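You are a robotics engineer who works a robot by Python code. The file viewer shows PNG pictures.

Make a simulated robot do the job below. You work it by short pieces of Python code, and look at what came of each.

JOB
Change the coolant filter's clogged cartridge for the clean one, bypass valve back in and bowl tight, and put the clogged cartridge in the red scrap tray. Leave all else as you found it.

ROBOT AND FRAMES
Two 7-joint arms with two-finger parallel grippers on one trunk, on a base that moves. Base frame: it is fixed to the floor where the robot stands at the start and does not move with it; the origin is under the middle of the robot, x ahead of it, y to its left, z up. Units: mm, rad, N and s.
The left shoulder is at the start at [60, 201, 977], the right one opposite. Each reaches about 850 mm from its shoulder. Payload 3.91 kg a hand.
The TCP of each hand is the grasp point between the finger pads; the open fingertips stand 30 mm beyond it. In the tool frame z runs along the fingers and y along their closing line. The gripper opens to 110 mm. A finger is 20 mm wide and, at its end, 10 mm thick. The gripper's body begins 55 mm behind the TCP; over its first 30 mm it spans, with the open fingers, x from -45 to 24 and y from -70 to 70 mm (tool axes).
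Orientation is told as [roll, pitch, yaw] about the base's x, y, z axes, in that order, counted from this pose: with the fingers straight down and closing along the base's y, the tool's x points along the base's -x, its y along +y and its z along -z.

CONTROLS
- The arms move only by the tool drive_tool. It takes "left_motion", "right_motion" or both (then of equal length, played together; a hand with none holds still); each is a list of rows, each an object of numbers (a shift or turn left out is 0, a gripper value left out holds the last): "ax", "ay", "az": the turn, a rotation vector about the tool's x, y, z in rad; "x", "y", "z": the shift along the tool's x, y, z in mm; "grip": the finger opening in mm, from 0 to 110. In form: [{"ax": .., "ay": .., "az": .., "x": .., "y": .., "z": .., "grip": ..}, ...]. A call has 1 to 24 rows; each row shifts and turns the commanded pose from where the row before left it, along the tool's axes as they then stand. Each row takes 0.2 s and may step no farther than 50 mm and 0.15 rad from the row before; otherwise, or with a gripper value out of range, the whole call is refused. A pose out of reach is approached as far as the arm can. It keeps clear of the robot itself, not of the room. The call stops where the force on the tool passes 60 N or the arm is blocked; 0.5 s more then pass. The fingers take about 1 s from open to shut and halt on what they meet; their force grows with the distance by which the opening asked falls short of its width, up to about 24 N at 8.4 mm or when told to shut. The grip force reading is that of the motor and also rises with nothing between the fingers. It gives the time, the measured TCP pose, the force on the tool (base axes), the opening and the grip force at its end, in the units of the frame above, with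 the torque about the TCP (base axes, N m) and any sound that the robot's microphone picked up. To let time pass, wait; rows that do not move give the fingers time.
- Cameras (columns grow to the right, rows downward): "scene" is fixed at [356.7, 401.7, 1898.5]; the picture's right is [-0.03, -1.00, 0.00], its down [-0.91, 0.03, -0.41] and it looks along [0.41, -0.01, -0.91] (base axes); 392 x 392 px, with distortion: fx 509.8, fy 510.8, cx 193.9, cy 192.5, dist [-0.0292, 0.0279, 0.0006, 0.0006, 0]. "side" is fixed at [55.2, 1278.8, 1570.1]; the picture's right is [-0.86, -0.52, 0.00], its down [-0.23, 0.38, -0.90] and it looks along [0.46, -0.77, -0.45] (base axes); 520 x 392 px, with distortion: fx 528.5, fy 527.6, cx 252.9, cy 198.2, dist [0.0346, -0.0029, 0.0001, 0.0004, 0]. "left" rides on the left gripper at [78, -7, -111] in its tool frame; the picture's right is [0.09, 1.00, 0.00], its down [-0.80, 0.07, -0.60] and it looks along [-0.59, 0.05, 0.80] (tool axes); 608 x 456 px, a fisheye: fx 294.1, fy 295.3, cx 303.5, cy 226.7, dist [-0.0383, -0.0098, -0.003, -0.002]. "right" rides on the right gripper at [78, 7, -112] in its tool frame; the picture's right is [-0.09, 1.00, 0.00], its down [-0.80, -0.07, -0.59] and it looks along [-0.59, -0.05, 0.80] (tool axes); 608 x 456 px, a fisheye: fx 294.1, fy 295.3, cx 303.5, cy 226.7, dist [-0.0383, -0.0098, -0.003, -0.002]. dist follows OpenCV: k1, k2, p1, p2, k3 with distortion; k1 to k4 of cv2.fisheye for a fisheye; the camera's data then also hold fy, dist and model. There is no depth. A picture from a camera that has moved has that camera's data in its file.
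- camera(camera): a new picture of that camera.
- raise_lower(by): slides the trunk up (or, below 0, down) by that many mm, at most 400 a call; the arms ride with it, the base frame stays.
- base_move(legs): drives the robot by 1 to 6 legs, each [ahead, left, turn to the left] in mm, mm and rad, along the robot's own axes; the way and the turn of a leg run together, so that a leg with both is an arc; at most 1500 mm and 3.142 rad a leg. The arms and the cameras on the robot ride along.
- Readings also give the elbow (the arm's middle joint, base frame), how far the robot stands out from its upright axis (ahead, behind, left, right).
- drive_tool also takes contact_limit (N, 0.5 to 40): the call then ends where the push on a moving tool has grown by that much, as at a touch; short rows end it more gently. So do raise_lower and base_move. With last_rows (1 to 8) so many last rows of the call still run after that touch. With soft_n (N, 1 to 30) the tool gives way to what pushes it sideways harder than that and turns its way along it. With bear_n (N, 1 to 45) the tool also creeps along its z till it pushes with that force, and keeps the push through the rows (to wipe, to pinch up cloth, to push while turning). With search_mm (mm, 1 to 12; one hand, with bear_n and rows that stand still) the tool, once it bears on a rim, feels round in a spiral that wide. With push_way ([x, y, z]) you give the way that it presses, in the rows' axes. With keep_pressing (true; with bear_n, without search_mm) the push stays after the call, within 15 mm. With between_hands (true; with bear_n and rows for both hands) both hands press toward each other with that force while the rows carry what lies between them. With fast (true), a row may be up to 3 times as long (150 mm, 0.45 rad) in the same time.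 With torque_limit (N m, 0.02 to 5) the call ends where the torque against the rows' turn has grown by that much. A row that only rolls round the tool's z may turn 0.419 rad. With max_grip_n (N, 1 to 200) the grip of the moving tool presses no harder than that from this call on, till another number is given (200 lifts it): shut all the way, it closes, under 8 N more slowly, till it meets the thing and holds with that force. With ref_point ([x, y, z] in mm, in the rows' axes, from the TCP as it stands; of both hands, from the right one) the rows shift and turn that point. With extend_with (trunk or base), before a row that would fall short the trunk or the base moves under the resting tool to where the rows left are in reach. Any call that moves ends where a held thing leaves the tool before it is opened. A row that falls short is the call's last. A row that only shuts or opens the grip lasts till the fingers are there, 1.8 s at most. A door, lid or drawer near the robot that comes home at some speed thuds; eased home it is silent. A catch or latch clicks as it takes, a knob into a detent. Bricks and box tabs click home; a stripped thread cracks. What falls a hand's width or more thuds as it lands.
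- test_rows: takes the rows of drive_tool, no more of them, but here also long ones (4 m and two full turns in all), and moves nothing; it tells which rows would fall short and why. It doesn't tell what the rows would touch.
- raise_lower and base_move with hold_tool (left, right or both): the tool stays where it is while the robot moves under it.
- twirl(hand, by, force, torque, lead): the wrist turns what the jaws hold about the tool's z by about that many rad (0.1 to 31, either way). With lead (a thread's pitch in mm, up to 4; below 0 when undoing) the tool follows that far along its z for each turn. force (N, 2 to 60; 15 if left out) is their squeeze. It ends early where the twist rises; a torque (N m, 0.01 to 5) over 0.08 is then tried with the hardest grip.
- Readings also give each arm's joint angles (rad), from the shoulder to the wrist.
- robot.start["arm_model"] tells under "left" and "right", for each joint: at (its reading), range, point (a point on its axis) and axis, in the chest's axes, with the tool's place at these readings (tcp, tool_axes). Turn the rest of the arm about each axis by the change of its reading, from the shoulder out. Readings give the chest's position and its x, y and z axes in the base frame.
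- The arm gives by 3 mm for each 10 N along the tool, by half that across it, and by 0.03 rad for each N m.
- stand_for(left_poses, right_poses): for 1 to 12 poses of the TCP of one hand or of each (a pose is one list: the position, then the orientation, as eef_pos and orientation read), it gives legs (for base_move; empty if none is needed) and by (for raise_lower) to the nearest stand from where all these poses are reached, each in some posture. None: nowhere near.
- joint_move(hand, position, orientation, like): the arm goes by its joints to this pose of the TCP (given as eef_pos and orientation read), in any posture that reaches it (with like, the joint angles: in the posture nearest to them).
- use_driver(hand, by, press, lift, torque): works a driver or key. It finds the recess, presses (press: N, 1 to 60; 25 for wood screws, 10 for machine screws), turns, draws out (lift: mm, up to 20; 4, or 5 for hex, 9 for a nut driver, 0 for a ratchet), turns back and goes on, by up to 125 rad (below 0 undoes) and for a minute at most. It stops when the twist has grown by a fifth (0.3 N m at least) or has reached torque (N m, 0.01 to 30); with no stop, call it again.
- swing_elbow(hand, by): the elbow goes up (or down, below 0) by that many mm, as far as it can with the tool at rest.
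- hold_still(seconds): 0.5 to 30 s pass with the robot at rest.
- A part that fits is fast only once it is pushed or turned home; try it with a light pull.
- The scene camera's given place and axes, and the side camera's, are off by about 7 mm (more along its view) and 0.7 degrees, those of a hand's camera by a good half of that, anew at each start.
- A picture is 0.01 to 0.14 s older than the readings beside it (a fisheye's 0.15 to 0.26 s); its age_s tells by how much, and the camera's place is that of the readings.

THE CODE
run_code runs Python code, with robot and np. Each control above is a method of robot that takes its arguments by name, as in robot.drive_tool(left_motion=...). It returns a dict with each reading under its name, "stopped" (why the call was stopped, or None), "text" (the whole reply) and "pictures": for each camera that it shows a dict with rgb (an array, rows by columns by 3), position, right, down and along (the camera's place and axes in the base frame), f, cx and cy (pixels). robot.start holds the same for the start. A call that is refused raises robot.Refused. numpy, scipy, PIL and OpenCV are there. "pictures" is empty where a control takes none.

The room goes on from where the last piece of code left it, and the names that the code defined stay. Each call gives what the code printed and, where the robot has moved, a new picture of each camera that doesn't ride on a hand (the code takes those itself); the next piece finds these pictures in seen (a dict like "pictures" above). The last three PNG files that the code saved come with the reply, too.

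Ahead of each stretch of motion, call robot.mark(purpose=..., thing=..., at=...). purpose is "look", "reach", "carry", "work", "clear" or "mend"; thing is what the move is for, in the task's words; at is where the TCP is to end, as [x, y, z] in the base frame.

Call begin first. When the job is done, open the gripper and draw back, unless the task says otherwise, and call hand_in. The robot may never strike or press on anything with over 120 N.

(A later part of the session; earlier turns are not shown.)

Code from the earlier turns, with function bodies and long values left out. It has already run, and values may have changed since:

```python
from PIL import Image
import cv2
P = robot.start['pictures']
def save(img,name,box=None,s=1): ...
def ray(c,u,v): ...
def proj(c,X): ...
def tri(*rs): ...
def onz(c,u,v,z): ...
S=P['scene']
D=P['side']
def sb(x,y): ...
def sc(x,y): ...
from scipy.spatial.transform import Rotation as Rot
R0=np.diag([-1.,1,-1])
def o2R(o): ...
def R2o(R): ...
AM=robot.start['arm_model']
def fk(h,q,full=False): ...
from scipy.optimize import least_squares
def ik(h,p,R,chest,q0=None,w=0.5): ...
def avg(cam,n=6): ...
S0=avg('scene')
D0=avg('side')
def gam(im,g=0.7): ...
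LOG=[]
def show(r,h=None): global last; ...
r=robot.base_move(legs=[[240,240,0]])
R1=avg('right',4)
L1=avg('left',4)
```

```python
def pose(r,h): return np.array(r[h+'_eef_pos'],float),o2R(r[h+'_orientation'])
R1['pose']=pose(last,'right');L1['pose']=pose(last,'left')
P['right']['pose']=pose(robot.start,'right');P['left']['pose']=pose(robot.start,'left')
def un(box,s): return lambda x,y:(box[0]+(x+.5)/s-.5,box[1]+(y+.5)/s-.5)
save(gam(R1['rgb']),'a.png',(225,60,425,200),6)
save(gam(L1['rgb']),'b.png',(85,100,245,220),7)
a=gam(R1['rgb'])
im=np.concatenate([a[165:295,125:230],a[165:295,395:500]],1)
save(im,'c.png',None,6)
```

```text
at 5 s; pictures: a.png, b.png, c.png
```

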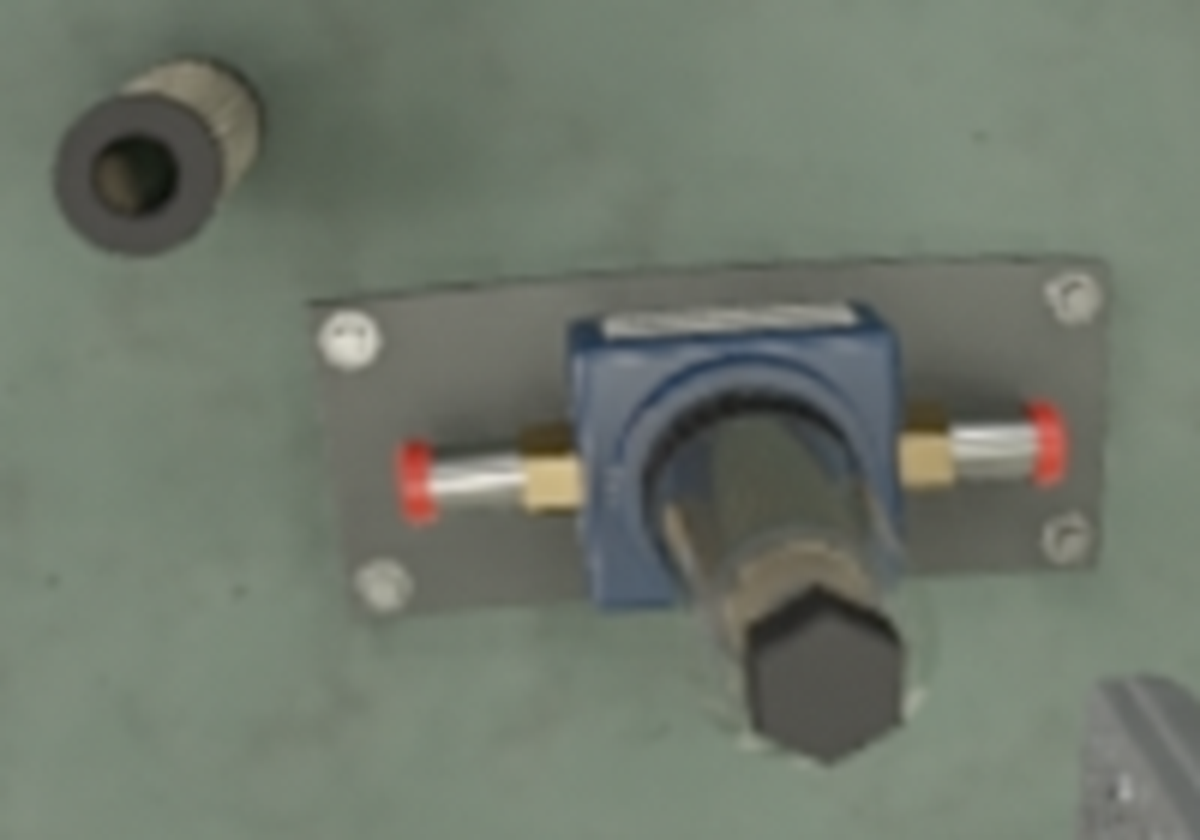

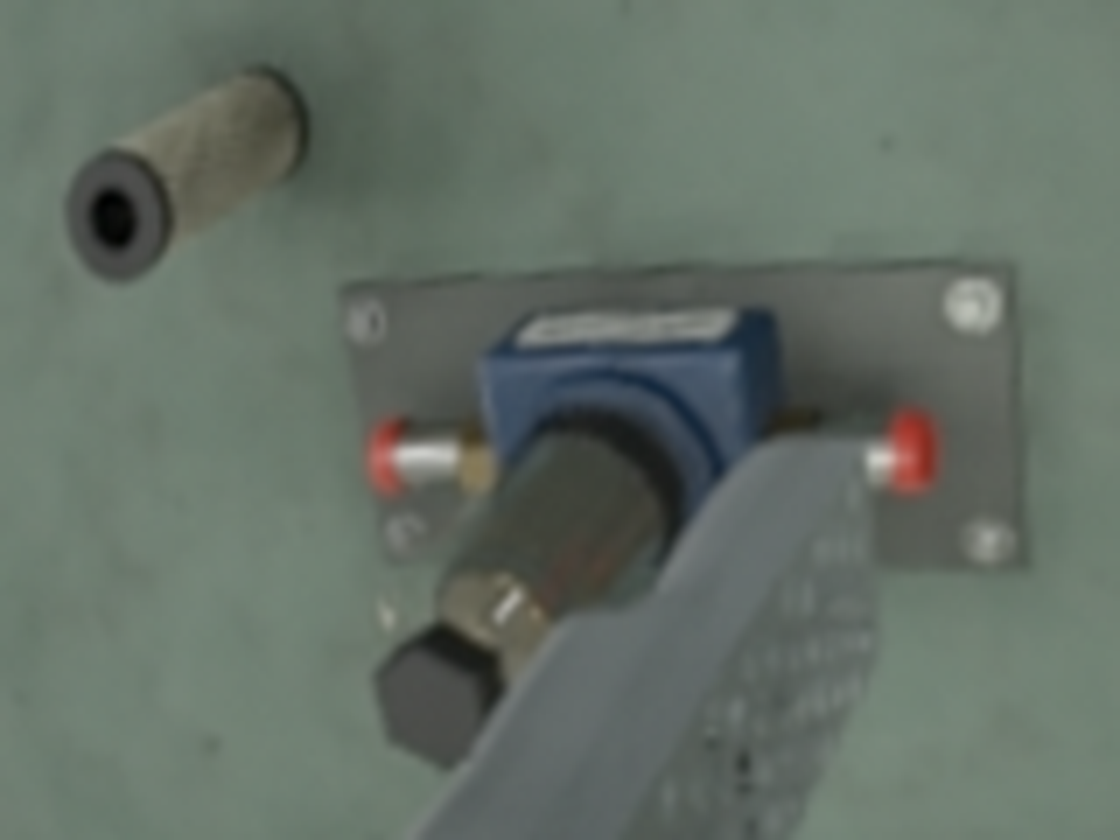

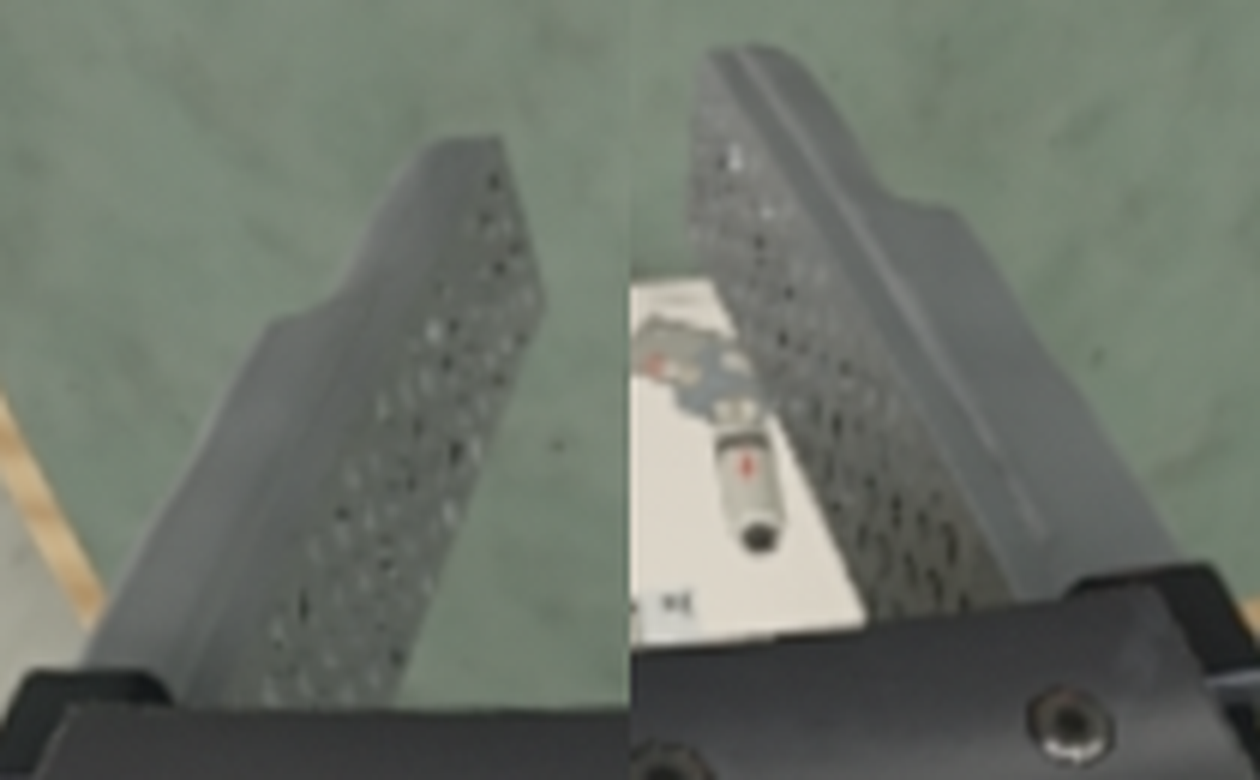

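```python
VIEWS={'S':('scene',S0),'D':('side',D0),'R0':('right',P['right']),'L0':('left',P['left']),'R1':('right',R1),'L1':('left',L1)}
OBS=[];TOBS=[]
def add(v,f,**k):
    for n,p in k.items(): OBS.append((v,n,f(*p)))
h2=un((0,0),2)
add('S',sb,NL=(136,457),FL=(128,249),NR=(746,445),FR=(721,240),clean=(942,563),pNL=(105,494),pNR=(779,482),pFL=(98,226),pFR=(749,212),s1=(219,597),s2=(1007,272),s3=(841,245),s4=(1006,15))
add('S',un((235,155),14),hex=(548,250))
add('D',un((180,140),8),NL=(287,793),FL=(86,729),NR=(632,517),clean=(866,314),pNL=(294,832),pNR=(677,526),pFL=(29,743))
add('D',un((195,148),13),hex=(383,137))
add('R1',un((225,60),6),NR=(350,339),FR=(383,586),NL=(1074,297),FL=(1067,538),clean=(136,175),hex=(827,685),pNR=(307,301),pNL=(1110,258),pFL=(1099,567),pFR=(352,620),s1=(981,135),s2=(54,580),s3=(239,591))
add('R1',h2,s4=(474,408),cR=(499,448),tc=(141,191))
add('L1',un((85,100),7),NR=(365,322),FR=(405,535),NL=(972,305),FL=(988,541),clean=(115,217),hex=(432,706),pNR=(340,288),pNL=(1016,264),pFL=(1030,569),s1=(887,144),s2=(210,744),) 
OBS[-1]=('L1','s4',OBS[-1][2])
add('L1',h2,tc=(51,218),cR=(245,447),cL=(540,463))
add('R0',h2,tc=(303,391),NL=(1019,489),pNL=(1028,477),clean=(845,518))
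add('L0',h2,tc=(110,390))
add('D',h2,tc=(746,328),cL=(240,468))
add('S',un((150,0),5),cL=(81,677),cR=(993,659))
f=un((125,165),6);g=un((395-105,165),6)
TOBS=[('R1',[10,-55,30],f(500,137)),('R1',[-10,-55,30],f(546,303)),('R1',[10,55,30],g(703,50)),('R1',[-10,55,30],g(686,226))]
for v,t,uv in TOBS:
    p,R=VIEWS[v][1]['pose'];print(proj(VIEWS[v][1],p+R@t),uv)
CAL={k:np.zeros(6) for k in ['scene','side','left','right']}
def cor(c,name,d=None):
    d=CAL[name] if d is None else d
    M=np.array([c['right'],c['down'],c['along']],float).T
    c2=dict(c);c2['position']=np.array(c['position'])+M@d[:3]
    M=M@Rot.from_rotvec(d[3:]).as_matrix()
    c2['right'],c2['down'],c2['along']=M.T
    return c2
def bundle(verbose=True):
    global PT
    names=sorted({n for _,n,_ in OBS if sum(1 for o in OBS if o[1]==n)>1})
    X0=[tri(*[ray(VIEWS[v][1],*uv) for v,m,uv in OBS if m==n])[0] for n in names]
    ks=list(CAL);hv=[v for v in VIEWS if VIEWS[v][0] in('left','right')]
    def f(x,det=False):
        cal={k:x[6*i:6*i+6] for i,k in enumerate(ks)};o=24
        dv={v:x[o+6*i:o+6*i+6] for i,v in enumerate(hv)};o+=6*len(hv)
        X=dict(zip(names,x[o:].reshape(-1,3)))
        cs={v:cor(c,k,cal[k]+dv.get(v,0)) for v,(k,c) in VIEWS.items()}
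        res=[]
        for v in VIEWS:
            ob=[(n,uv) for vv,n,uv in OBS if vv==v and n in X]
            if not ob: continue
            e=proj(cs[v],[X[n] for n,_ in ob])-np.array([uv for _,uv in ob])
            if det: print(v,{n:ee.round(1).tolist() for (n,_),ee in zip(ob,e) if np.abs(ee).max()>.7})
            res.append(e.ravel()/.4)
        for v,t,uv in TOBS:
            k,c=VIEWS[v];p,R=c['pose'];e=proj(cor(c,k,cal[k]),p+R@t)[0]-uv
            if det: print('tool',v,e.round(1))
            res.append(e/1.5)
        for k in ks: res.append(cal[k]/(np.array([5,5,9,.009,.009,.009]) if k in('scene','side') else np.array([2.5,2.5,4,.005,.005,.005])))
        for v in hv: res.append(dv[v]/np.array([.7,.7,.7,.002,.002,.002])/(2 if v[1:]=='0' else 1))
        return np.concatenate(res)
    x0=np.r_[np.zeros(24+6*len(hv)),np.ravel(X0)]
    s=least_squares(f,x0,x_scale='jac',loss='soft_l1',f_scale=2)
    for i,k in enumerate(ks): CAL[k]=s.x[6*i:6*i+6]
    PT=dict(zip(names,s.x[24+6*len(hv):].reshape(-1,3).round(1)))
    if verbose:
        f(s.x,True)
        for k in ks: print(k,CAL[k][:3].round(1),CAL[k][3:].round(4))
        for n in PT: print(n,PT[n])
        print('bolt mean',np.mean([PT[n] for n in('NL','NR','FL','FR')],0))
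bundle()
f=un((225,60),6);c=cor(R1,'right')
H=np.array([onz(c,*f(*p),PT['hex'][2]) for p in [(822,607),(900,642),(903,725),(829,764),(752,730),(748,652)]])
d=H-H.mean(0);print(np.hypot(d[:,0],d[:,1]),np.degrees(np.arctan2(d[:,1],d[:,0])))
print([onz(c,*f(*p),PT['clean'][2]) for p in [(54,175),(220,175),(93,175),(178,175)]])
```

```text
[[203.77398962 181.96268372]] (207.91666666666669, 187.41666666666666)
[[212.28659423 211.62539823]] (215.58333333333331, 215.08333333333334)
[[402.80737324 166.47862405]] (406.75, 172.91666666666666)
[[399.99385476 197.92237528]] (403.9166666666667, 202.25)
S {}
D {'FL': [-0.7, -0.1]}
R0 {}
L0 {}
R1 {'cR': [-0.1, 0.8]}
L1 {}
tool R1 [-0.2 -1. ]
tool R1 [0.5 0.8]
tool R1 [-0.1 -0.8]
tool R1 [-0.6  0.9]
scene [-6.3  0.1 -1. ] [-0.0106 -0.0063 -0.0158]
side [-3.   1.2 -0.5] [-0.0062 -0.0021  0.0009]
left [-2.6  1.5  0.4] [-0.0015  0.0015  0.0005]
right [-2.1 -3.3 -0.6] [-0.0035 -0.0003 -0.0036]
FL [806.  364.7 883. ]
FR [809.5 148.4 881.1]
NL [726.2 363.9 883.6]
NR [728.7 148.2 883.6]
cL [950.4 465.5 880.2]
cR [950.   47.3 888.5]
clean [658.9 109.8 963.5]
hex [ 767.5  256.2 1053.5]
pFL [817.4 376.8 880. ]
pFR [819.5 137.5 882.8]
pNL [714.5 376.2 879.3]
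pNR [717.1 136.6 878.1]
s1 [677.2 336.6 876.9]
s2 [796.4  44.5 878.5]
s3 [811.7 101.2 869.1]
s4 [901.8  29.3 878.8]
tc [ 566.3 -328.8  868.3]
bolt mean [767.6   256.3   882.825]
[18.80409234 18.68298394 19.88283738 18.73038233 18.57454949 19.14106986] [-177.30750607  121.57736596   59.4151347     2.192801    -60.60583974
 -119.35503591]
[array([655.1,  89.8, 963.5]), array([661.7, 130. , 963.5]), array([656.8,  99.4, 963.5]), array([660.2, 120. , 963.5])]
at 5 s; pictures: none, as the robot has not moved
```

```python
def mkrow(p0,Ra,p1,Rb,g=None):
    d=Ra.T@(p1-p0);a=Rot.from_matrix(Ra.T@Rb).as_rotvec()
    r=dict(x=float(d[0]),y=float(d[1]),z=float(d[2]),ax=float(a[0]),ay=float(a[1]),az=float(a[2]))
    if g is not None: r['grip']=float(g)
    return r
def prof(n):
    v=np.minimum(1,np.minimum(np.arange(n)+.7,n-np.arange(n)-.3)/2.2);return np.cumsum(v)/v.sum()
def plan(h,pts,yaw=None,grip=None,step=40,n=None,dyaw=None,rp=(0,0),start=None,rad=35):
    p0=np.array(last[h+'_eef_pos'],float);o0=np.array(last[h+'_orientation'],float)
    if start is not None: p0,o0=np.array(start[0],float),np.array(start[1],float)
    W=[p0]+[np.array(p,float) for p in np.atleast_2d(pts)]
    C=[W[0]]
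    for i in range(1,len(W)-1):
        a=W[i-1]-W[i];b=W[i+1]-W[i];la=np.linalg.norm(a);lb=np.linalg.norm(b)
        A=W[i]+a/la*min(rad,la/2);B=W[i]+b/lb*min(rad,lb/2)
        for t in np.linspace(0,1,9): C.append((1-t)**2*A+2*t*(1-t)*W[i]+t*t*B)
    C.append(W[-1]);C=np.array(C)
    s=np.r_[0,np.cumsum(np.linalg.norm(np.diff(C,axis=0),axis=1)+1e-9)]
    o1=np.array([rp[0],rp[1],o0[2]+dyaw if dyaw is not None else (o0[2] if yaw is None else yaw)])
    m=1
    while np.diff(np.r_[0,prof(m)]).max()*max(s[-1]/step,np.linalg.norm(o1-o0)/.146)>1: m+=1
    n=max(m,n or 0)
    g0=min(110,last[h+'_opening']);rows=[];pp,Rp=p0,o2R(o0)
    for i,t in enumerate(prof(n)):
        p=np.array([np.interp(t*s[-1],s,C[:,k]) for k in range(3)]);R=o2R(o0+(o1-o0)*t)
        rows.append(mkrow(pp,Rp,p,R,grip));pp,Rp=p,R
    return rows
def drive(h,rows,**k):
    r=robot.drive_tool(**{h+'_motion':rows},**k);show(r,h);return r
def go(h,pts,yaw=None,grip=None,step=40,n=None,dyaw=None,rp=(0,0),start=None,**k):
    return drive(h,plan(h,pts,yaw,grip,step,n,dyaw,rp,start),**k)
def shot(h,n=4):
    c=avg(h,n);c['pose']=pose(last,h);return c
rows=plan('right',[767.5,256.2,1105],yaw=-2.077,grip=56)
print(len(rows),robot.test_rows(right_motion=rows)['text'])
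robot.mark(purpose='reach',thing='filter bowl',at=[767.5,256.2,1070])
r=drive('right',rows);print(r['text'],r['pictures'].keys())
R2=shot('right');save(gam(R2['rgb']),'a.png',None,2);save(gam(R2['rgb']),'b.png',(210,20,410,240),5)
```

```text
16 every row is in reach
stopped: None clock 8.9
right [767.8, 254.8, 1106.6] [0.003, 0.0, -2.073] F [0.5, 1.1, 0.4] T [-0.01, 0.0, -0.05] open 56.4 0.1 q [-0.923, 0.962, -0.85, 1.079, 0.332, 1.431, 2.304]
   right joints allow a turn about the tool's z of : [0.873, -5.934]
clock: 8.9
left_eef_pos: [588.1, 520.6, 1338.2]
left_orientation: [-0.002, 0.002, -0.007]
left_wrist_force: [0.7, -0.1, 0.5]
left_torque: [0.0, 0.0, 0.0]
left_opening: 110.1
left_grasp_force: 0.0
left_joint angles: [-0.072, 0.016, 0.211, 1.199, -0.374, 2.0, 0.138]
left_elbow: [304.9, 561.8, 1414.1]
right_eef_pos: [767.8, 254.8, 1106.6]
right_orientation: [0.003, 0.0, -2.073]
right_wrist_force: [0.5, 1.1, 0.4]
right_torque: [-0.01, 0.0, -0.05]
right_opening: 56.4
right_grasp_force: 0.1
right_joint angles: [-0.923, 0.962, -0.85, 1.079, 0.332, 1.431, 2.304]
right_elbow: [461.5, 180.5, 1351.1]
right joints allow a turn about the tool's z of: [0.873, -5.934]
trunk travel left (down, up): [-541.0, 49.0]
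robot x, y, heading: [239.8, 244.9, -0.009]
stands out: [596.0, 287.0, 387.0, 297.0]
chest position: [239.3, 246.1, 1096.3]
chest axes: [[1.0, -0.0096, -0.0016], [0.0096, 1.0, -0.0009], [0.0016, 0.0009, 1.0]] dict_keys([])
at 9 s; pictures: scene, side, a.png, b.png
```

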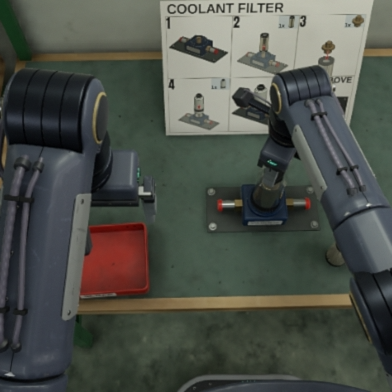

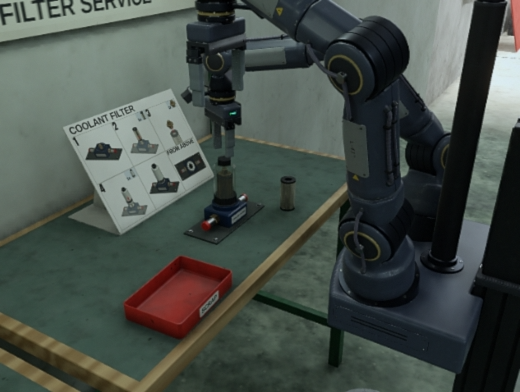

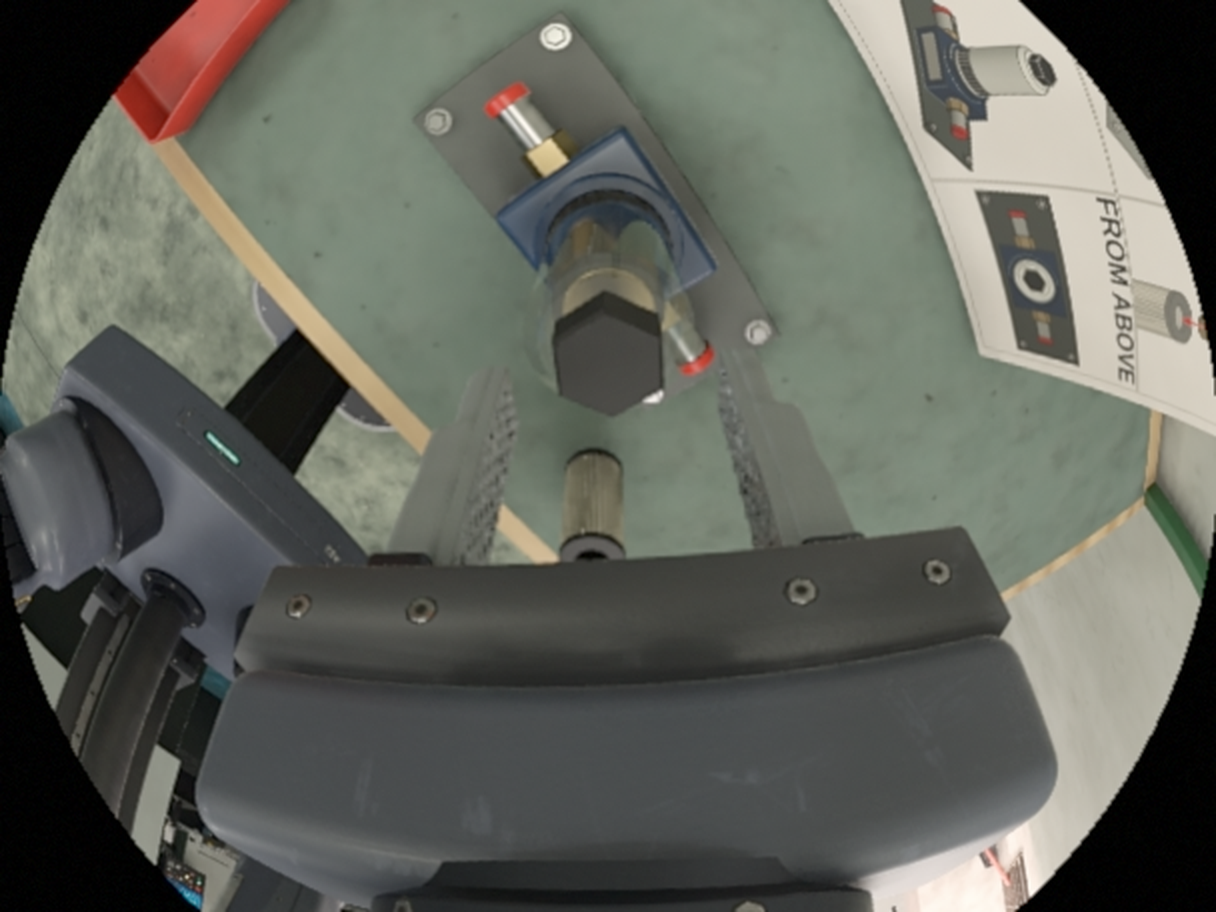

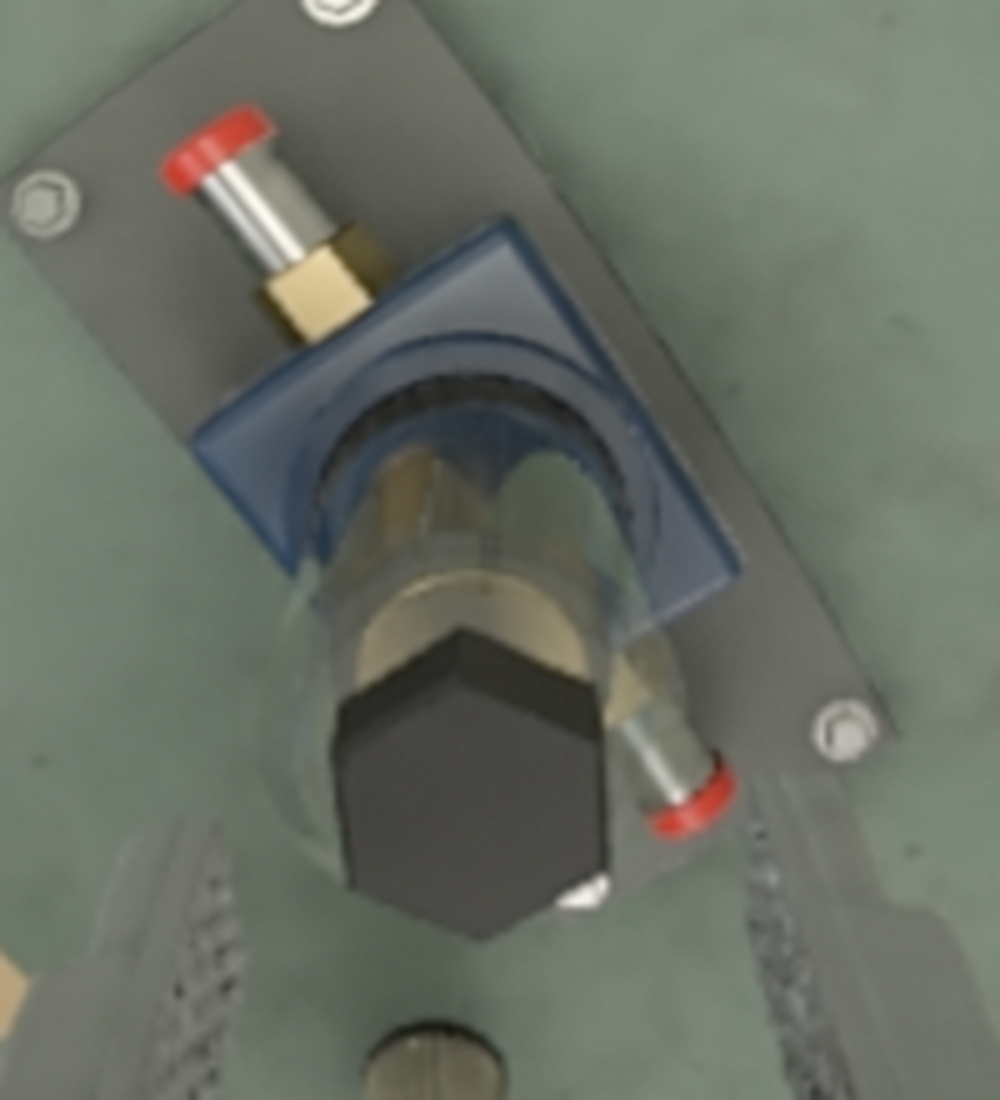

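```python
VIEWS['R2']=('right',R2)
f=un((210,20),5)
hp=[(459,673),(602,725),(605,866),(481,941),(350,887),(338,751)]
c=cor(R2,'right');H=np.array([onz(c,*f(*p),1053.5) for p in hp]);print(H.mean(0))
OBS.append(('R2','hex',tuple(proj(c,H.mean(0))[0])))
add('R2',f,NL=(45,204),FR=(845,731),pFR=(900,738),s3=(912,850))
add('R2',h2,FL=(555,36),pNL=(413,119),pFL=(561,10),s1=(267,119),s4=(943,398),cR=(981,355),s2=(758,406))
OBS.pop()
bundle()
c=cor(R2,'right');H=np.array([onz(c,*f(*p),PT['hex'][2]) for p in hp]);d=H-H.mean(0);print(H.mean(0),np.hypot(d[:,0],d[:,1]),np.degrees(np.arctan2(d[:,1],d[:,0])))
for dz in (12,14,16,18): print(dz,proj(c,H[0]-[0,0,dz]),f(463,626))
def overlay(c,name,circles,fn,box,s,g=.7):
    cc=cor(c,name);im=Image.fromarray(gam(c['rgb'],g).astype(np.uint8)).crop(box);im=np.array(im.resize((im.width*s,im.height*s),Image.LANCZOS))
    for x,y,z,rr in circles:
        t=np.linspace(0,2*np.pi,48,endpoint=False);q=proj(cc,np.c_[x+rr*np.cos(t),y+rr*np.sin(t),0*t+z])
        for u,v in q: cv2.circle(im,(int(round((u-box[0]+.5)*s-.5)),int(round((v-box[1]+.5)*s-.5))),1,(255,255,0),-1)
    save(im,fn)
x,y,z=PT['hex'];cx,cy,cz=PT['clean']
overlay(D0,'side',[(x,y,z,18.5),(x,y,z-16,18.5),(x,y,1005,20),(x,y,945,31),(x,y,927,31),(x,y,925,38),(x,y,915,38),(cx,cy,cz,20.5),(cx,cy,877,20.5)],'a.png',(195,148,305,232),11)
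```

```text
[ 764.36666667  251.8        1053.5       ]
S {'s1': [-1.3, -0.3]}
D {}
R0 {}
L0 {}
R1 {'s1': [3.1, -0.5], 'cR': [-0.2, 0.9]}
L1 {}
R2 {'s1': [64.1, 43.6], 's4': [-6.2, -0.2]}
tool R1 [ 0.1 -0.7]
tool R1 [0.8 0.9]
tool R1 [-0.3 -0.6]
tool R1 [-0.7  0.9]
scene [-5.8  1.2  0.7] [-0.0087 -0.0046 -0.0145]
side [-1.6 -0.1  5.1] [-0.0042 -0.0021  0.0026]
left [-5.2  1.8 -0.4] [-0.0029  0.0009  0.0007]
right [-1.9 -3.5 -1.1] [-0.0048 -0.0023 -0.0029]
FL [804.9 362.3 887.5]
FR [806.5 148.2 888.8]
NL [725.5 361.6 888.1]
NR [727.6 147.6 888.5]
cL [948.7 462.5 884.9]
cR [950.5  45.3 889.1]
clean [658.2 109.4 967.3]
hex [ 766.   254.7 1057.7]
pFL [816.4 374.2 884.4]
pFR [818.2 136.8 886. ]
pNL [714.1 373.5 883.5]
pNR [716.1 136.  883.1]
s1 [674.6 338.  889.9]
s2 [792.4  46.2 889.1]
s3 [806.7 102.5 881.4]
s4 [901.7  27.6 882.2]
tc [ 565.4 -325.9  873.6]
bolt mean [766.125 254.925 888.225]
[ 765.6         253.78333333 1057.7       ] [18.05150809 19.02718085 18.14745927 18.90256449 18.70624524 17.78923676] [  61.18688865    3.0629058   -59.17160889 -120.52189553 -178.51942269
  119.27880156]
12 [[301.46160943 146.69625847]] (302.2, 144.8)
14 [[301.47947948 145.54068657]] (302.2, 144.8)
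16 [[301.49702182 144.40872039]] (302.2, 144.8)
18 [[301.51424474 143.29968157]] (302.2, 144.8)
at 9 s; pictures: a.png
```

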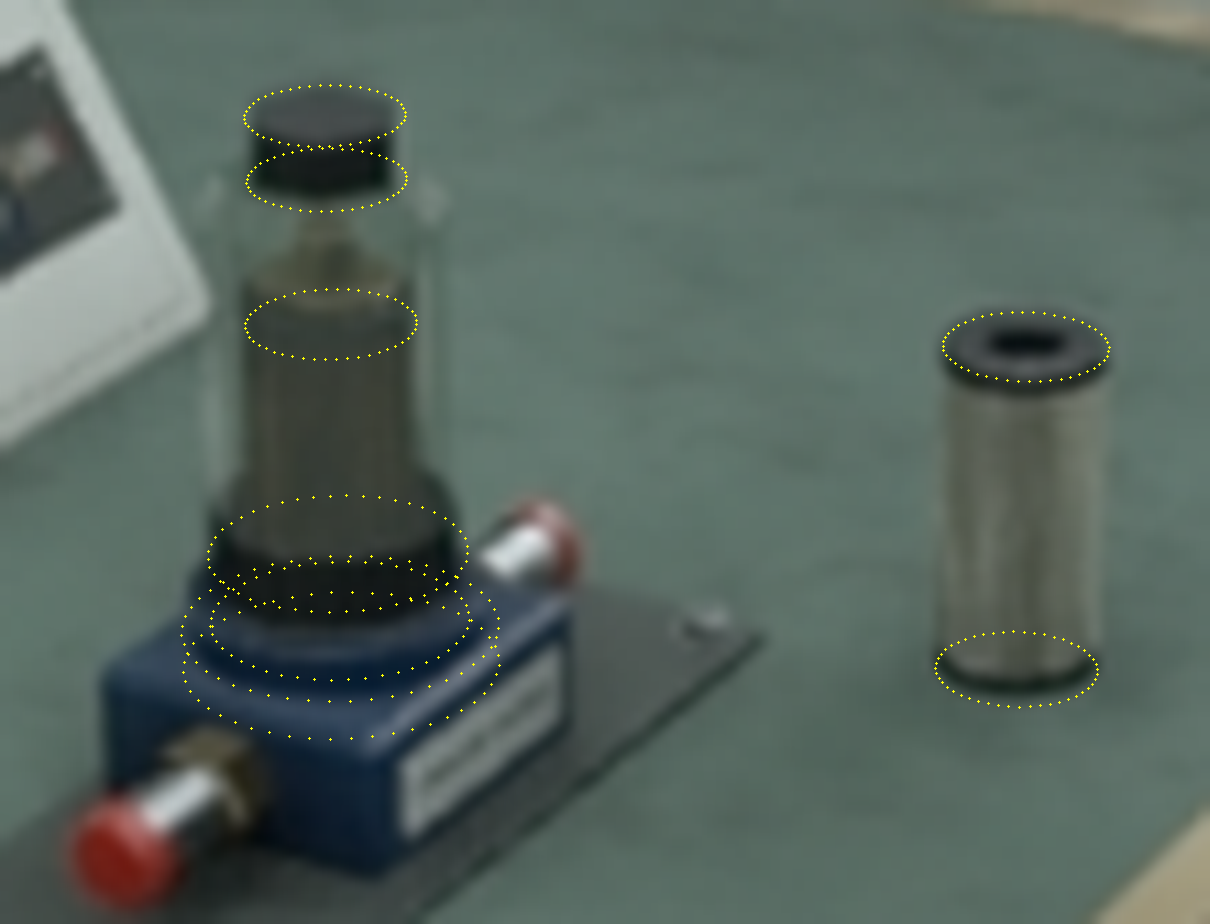

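```python
OBS=[o for o in OBS if not(o[0]=='R2' and o[1] in('s1','s4'))]
bundle()
c=cor(R2,'right');H=np.array([onz(c,*f(*p),PT['hex'][2]) for p in hp]);d=H-H.mean(0);print(H.mean(0),np.hypot(d[:,0],d[:,1]),np.degrees(np.arctan2(d[:,1],d[:,0])))
x,y,z=PT['hex'];cx,cy,cz=PT['clean']
overlay(D0,'side',[(x,y,z,18.5),(x,y,z-14,18.5),(x,y,1016,20),(x,y,958,31),(x,y,943,31),(x,y,938,36),(x,y,928,36),(cx,cy,cz,20.5),(cx,cy,882,20.5)],'a.png',(195,148,305,232),11)
```

```text
S {}
D {'FL': [-0.7, -0.1]}
R0 {}
L0 {}
R1 {'cR': [-0.2, 1.1]}
L1 {}
R2 {}
tool R1 [ 0.4 -0.5]
tool R1 [1.1 1.1]
tool R1 [-0.3 -0.5]
tool R1 [-0.7  1. ]
scene [-4.8  1.2  0.2] [-0.0092 -0.0053 -0.0145]
side [-1.6  0.1  3.3] [-0.0045 -0.0019  0.0022]
left [-5.1  1.9 -0.7] [-0.0023  0.0009  0.0011]
right [-2.  -3.6 -1.3] [-0.0048 -0.0024 -0.0024]
FL [804.9 362.4 886.6]
FR [806.4 147.7 888.1]
NL [725.3 361.7 887.4]
NR [727.4 147.2 887.8]
cL [948.9 462.5 883.9]
cR [950.3  44.9 889.1]
clean [657.9 109.1 966.9]
hex [ 765.7  254.5 1057.3]
pFL [816.4 374.4 883.5]
pFR [818.1 136.4 885.4]
pNL [713.8 373.6 882.9]
pNR [715.8 135.6 882.3]
s1 [676.6 334.5 880.6]
s2 [792.6  45.4 887.3]
s3 [806.5 102.1 881. ]
s4 [899.5  28.5 883. ]
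tc [ 564.8 -326.5  873.2]
bolt mean [766.    254.75  887.475]
[ 765.45  253.75 1057.3 ] [18.10483361 19.07891506 18.23033187 18.98538912 18.75539922 17.84278566] [  61.09908593    3.15484286  -59.14404349 -120.5497021  -178.62516522
  119.36649965]
at 9 s; pictures: a.png
```

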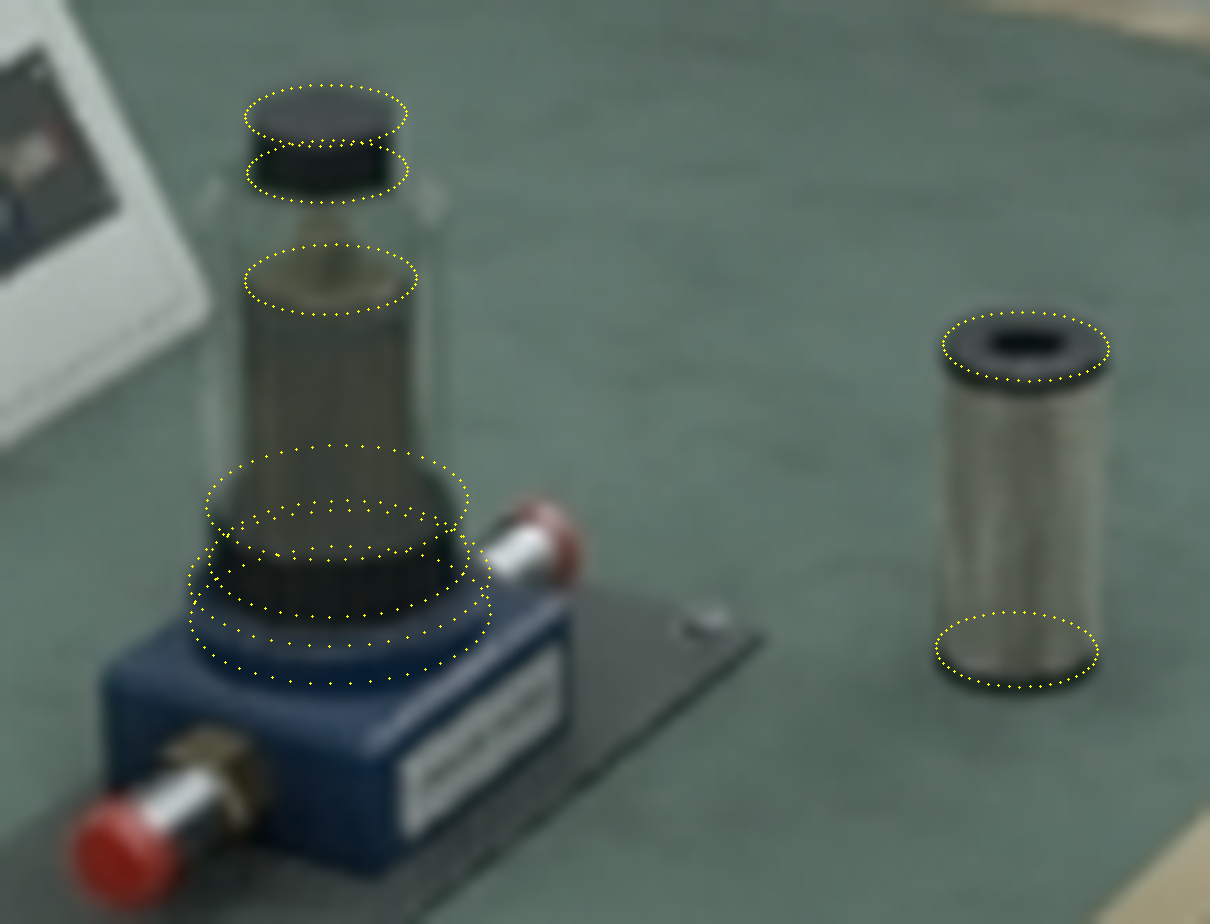

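```python
AX=np.array([765.5,254.0])
robot.mark(purpose='reach',thing='filter bowl',at=[*AX,1075.5])
r=go('right',[*AX,1075.5],yaw=-2.08,step=12,contact_limit=8)
R3=shot('right');save(gam(R3['rgb']),'a.png',(200,70,420,290),5)
```

```text
stopped: None clock 10.6
right [764.4, 252.4, 1075.9] [-0.003, 0.001, -2.081] F [0.3, 0.1, 0.9] T [-0.02, -0.03, -0.02] open 56.4 0.0 q [-0.923, 0.976, -0.838, 1.162, 0.344, 1.342, 2.295]
   right joints allow a turn about the tool's z of : [0.873, -5.934]
at 11 s; pictures: scene, side, a.png
```

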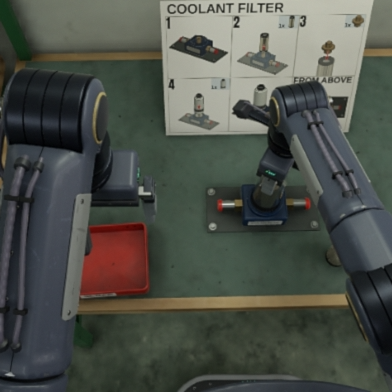

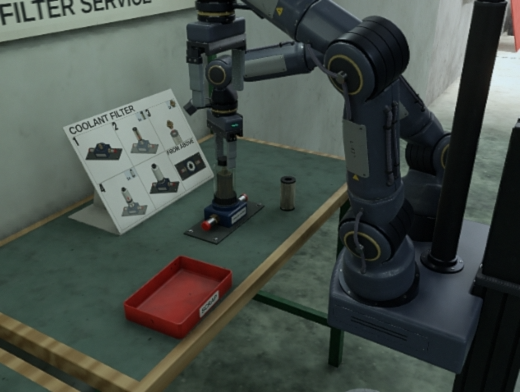

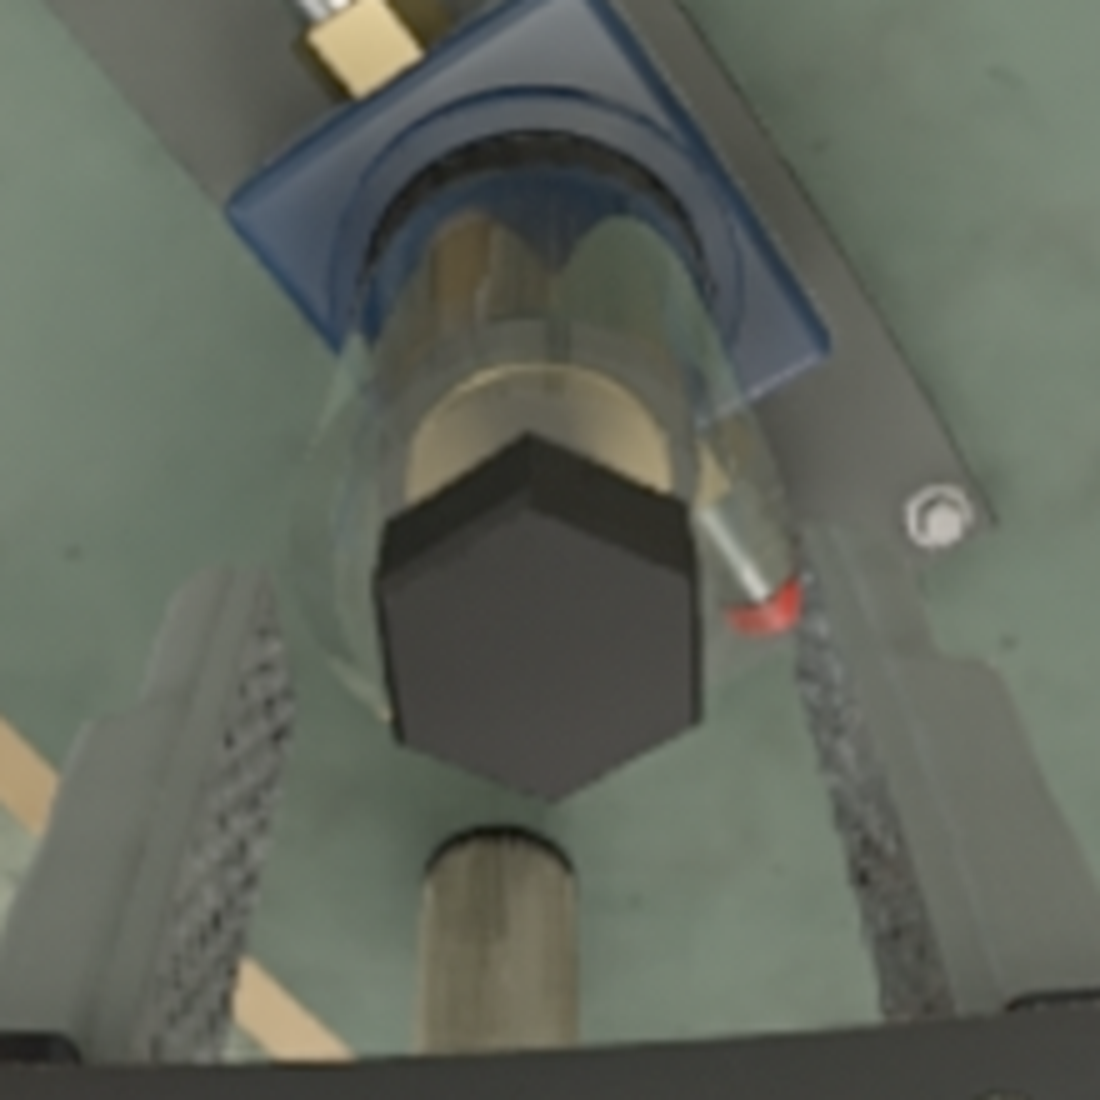

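```python
def toolcam(c,name):
    cc=cor(c,name);p,R=c['pose'];d=dict(cc)
    d['position']=R.T@(cc['position']-p)
    for k in('right','down','along'): d[k]=R.T@cc[k]
    return d
for c in (R1,R2,R3): t=toolcam(c,'right');print(t['position'].round(2),t['along'].round(4))
def hexfit(c,uv,name='right'):
    t=toolcam(c,name);uv=np.array(uv)
    def ff(x):
        a=x[3]+np.arange(6)*np.pi/3
        return (proj(t,np.c_[x[0]+18.475*np.cos(a),x[1]+18.475*np.sin(a),x[2]+0*a])-uv).ravel()
    s=least_squares(ff,[0,0,20,0]);return s.x.round(3),np.abs(s.fun).max().round(2)
print(hexfit(R2,[f(*p) for p in hp]))
f3=un((200,70),5)
x3=hexfit(R3,[f3(*p) for p in [(527,497),(694,568),(699,722),(551,804),(398,742),(381,592)]]);print(x3)
p,R=R3['pose'];print(p+R@x3[0][:3])
t=toolcam(R3,'right');print((proj(t,[[10,-28.2,30],[-10,-28.2,30],[10,28.2,30],[-10,28.2,30]])-[200,70]+.5)*5)
```

```text
[  81.43    5.27 -108.93] [-0.5965 -0.0548  0.8007]
[  81.62    5.72 -108.43] [-0.5965 -0.0548  0.8008]
[  82.71    4.26 -108.7 ] [-0.5947 -0.0532  0.8021]
(array([-2.140e+00, -1.686e+00,  4.947e+01,  6.000e-03]), np.float64(1.46))
(array([ 2.9730e+00, -5.5000e-01,  2.0432e+01,  9.0000e-03]), np.float64(0.86))
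[ 765.32841369  255.31072903 1055.47272516]
[[280.88281254 577.7450603 ]
 [311.0313877  729.87956767]
 [803.90146953 537.88783557]
 [801.48660095 694.27819691]]
at 11 s; pictures: none, as the robot has not moved
```

```python
L2=shot('left',1);print(L1['position'],L1['along'],L2['position'],L2['along'],L1['pose'][0],L2['pose'][0])
r=drive('right',[dict(x=1.2,y=-0.2,grip=40),dict(grip=0),dict(),dict()])
R4=shot('right');save(gam(R4['rgb']),'a.png',(200,70,420,290),5)
print(R3['position'],R4['position'])
```

```text
[ 509.2  516.4 1448.1] [ 0.5908  0.0447 -0.8055] [ 508.4  515.1 1450.4] [ 0.5908  0.0452 -0.8055] [ 588.4  521.7 1338.8] [ 588.1  520.6 1338.1]
stopped: None clock 11.9
right [765.3, 253.4, 1075.6] [-0.003, -0.001, -2.081] F [2.5, 0.0, 0.4] T [0.06, -0.04, 0.01] open 37.1 23.8 q [-0.922, 0.979, -0.838, 1.152, 0.344, 1.347, 2.299]
   left_mean force : [-0.19, -0.18, -0.28]
   right_mean force : [2.73, -0.65, -0.19]
   right joints allow a turn about the tool's z of : [0.873, -5.934]
[ 808.3  318.1 1185.7] [ 809.6  319.7 1186.1]
at 12 s; pictures: scene, side, a.png
```

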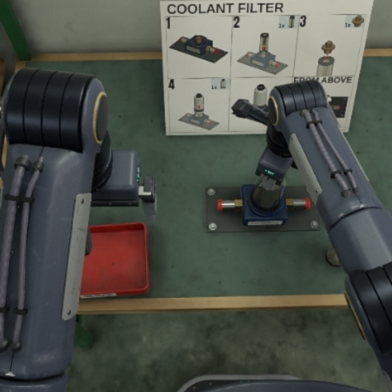

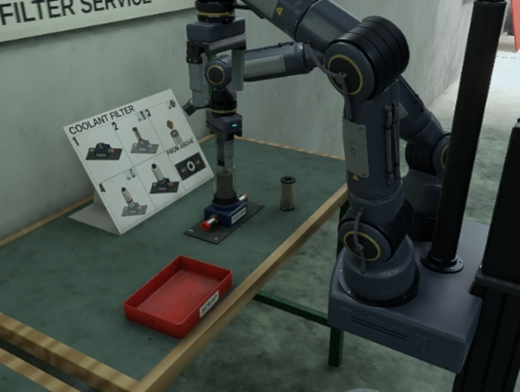

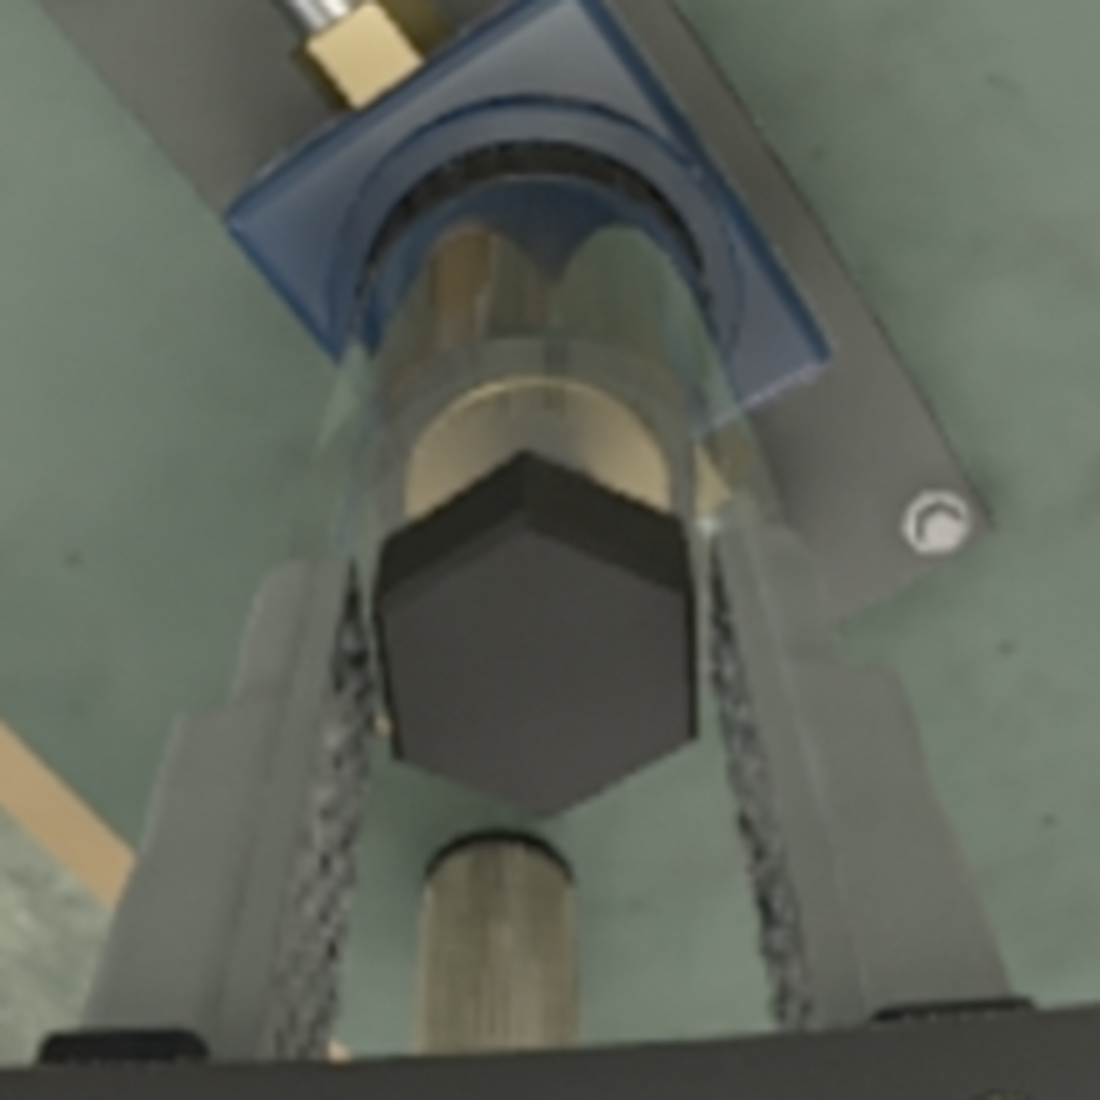

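```python
r=robot.camera(camera='right');print(r['text'])
save(gam(r['pictures']['right']['rgb']),'a.png',(240,130,380,260),8)
save(gam(avg('side')['rgb']),'b.png',(195,128,260,212),12)
```

```text
taken
at 12 s; pictures: a.png, b.png
```

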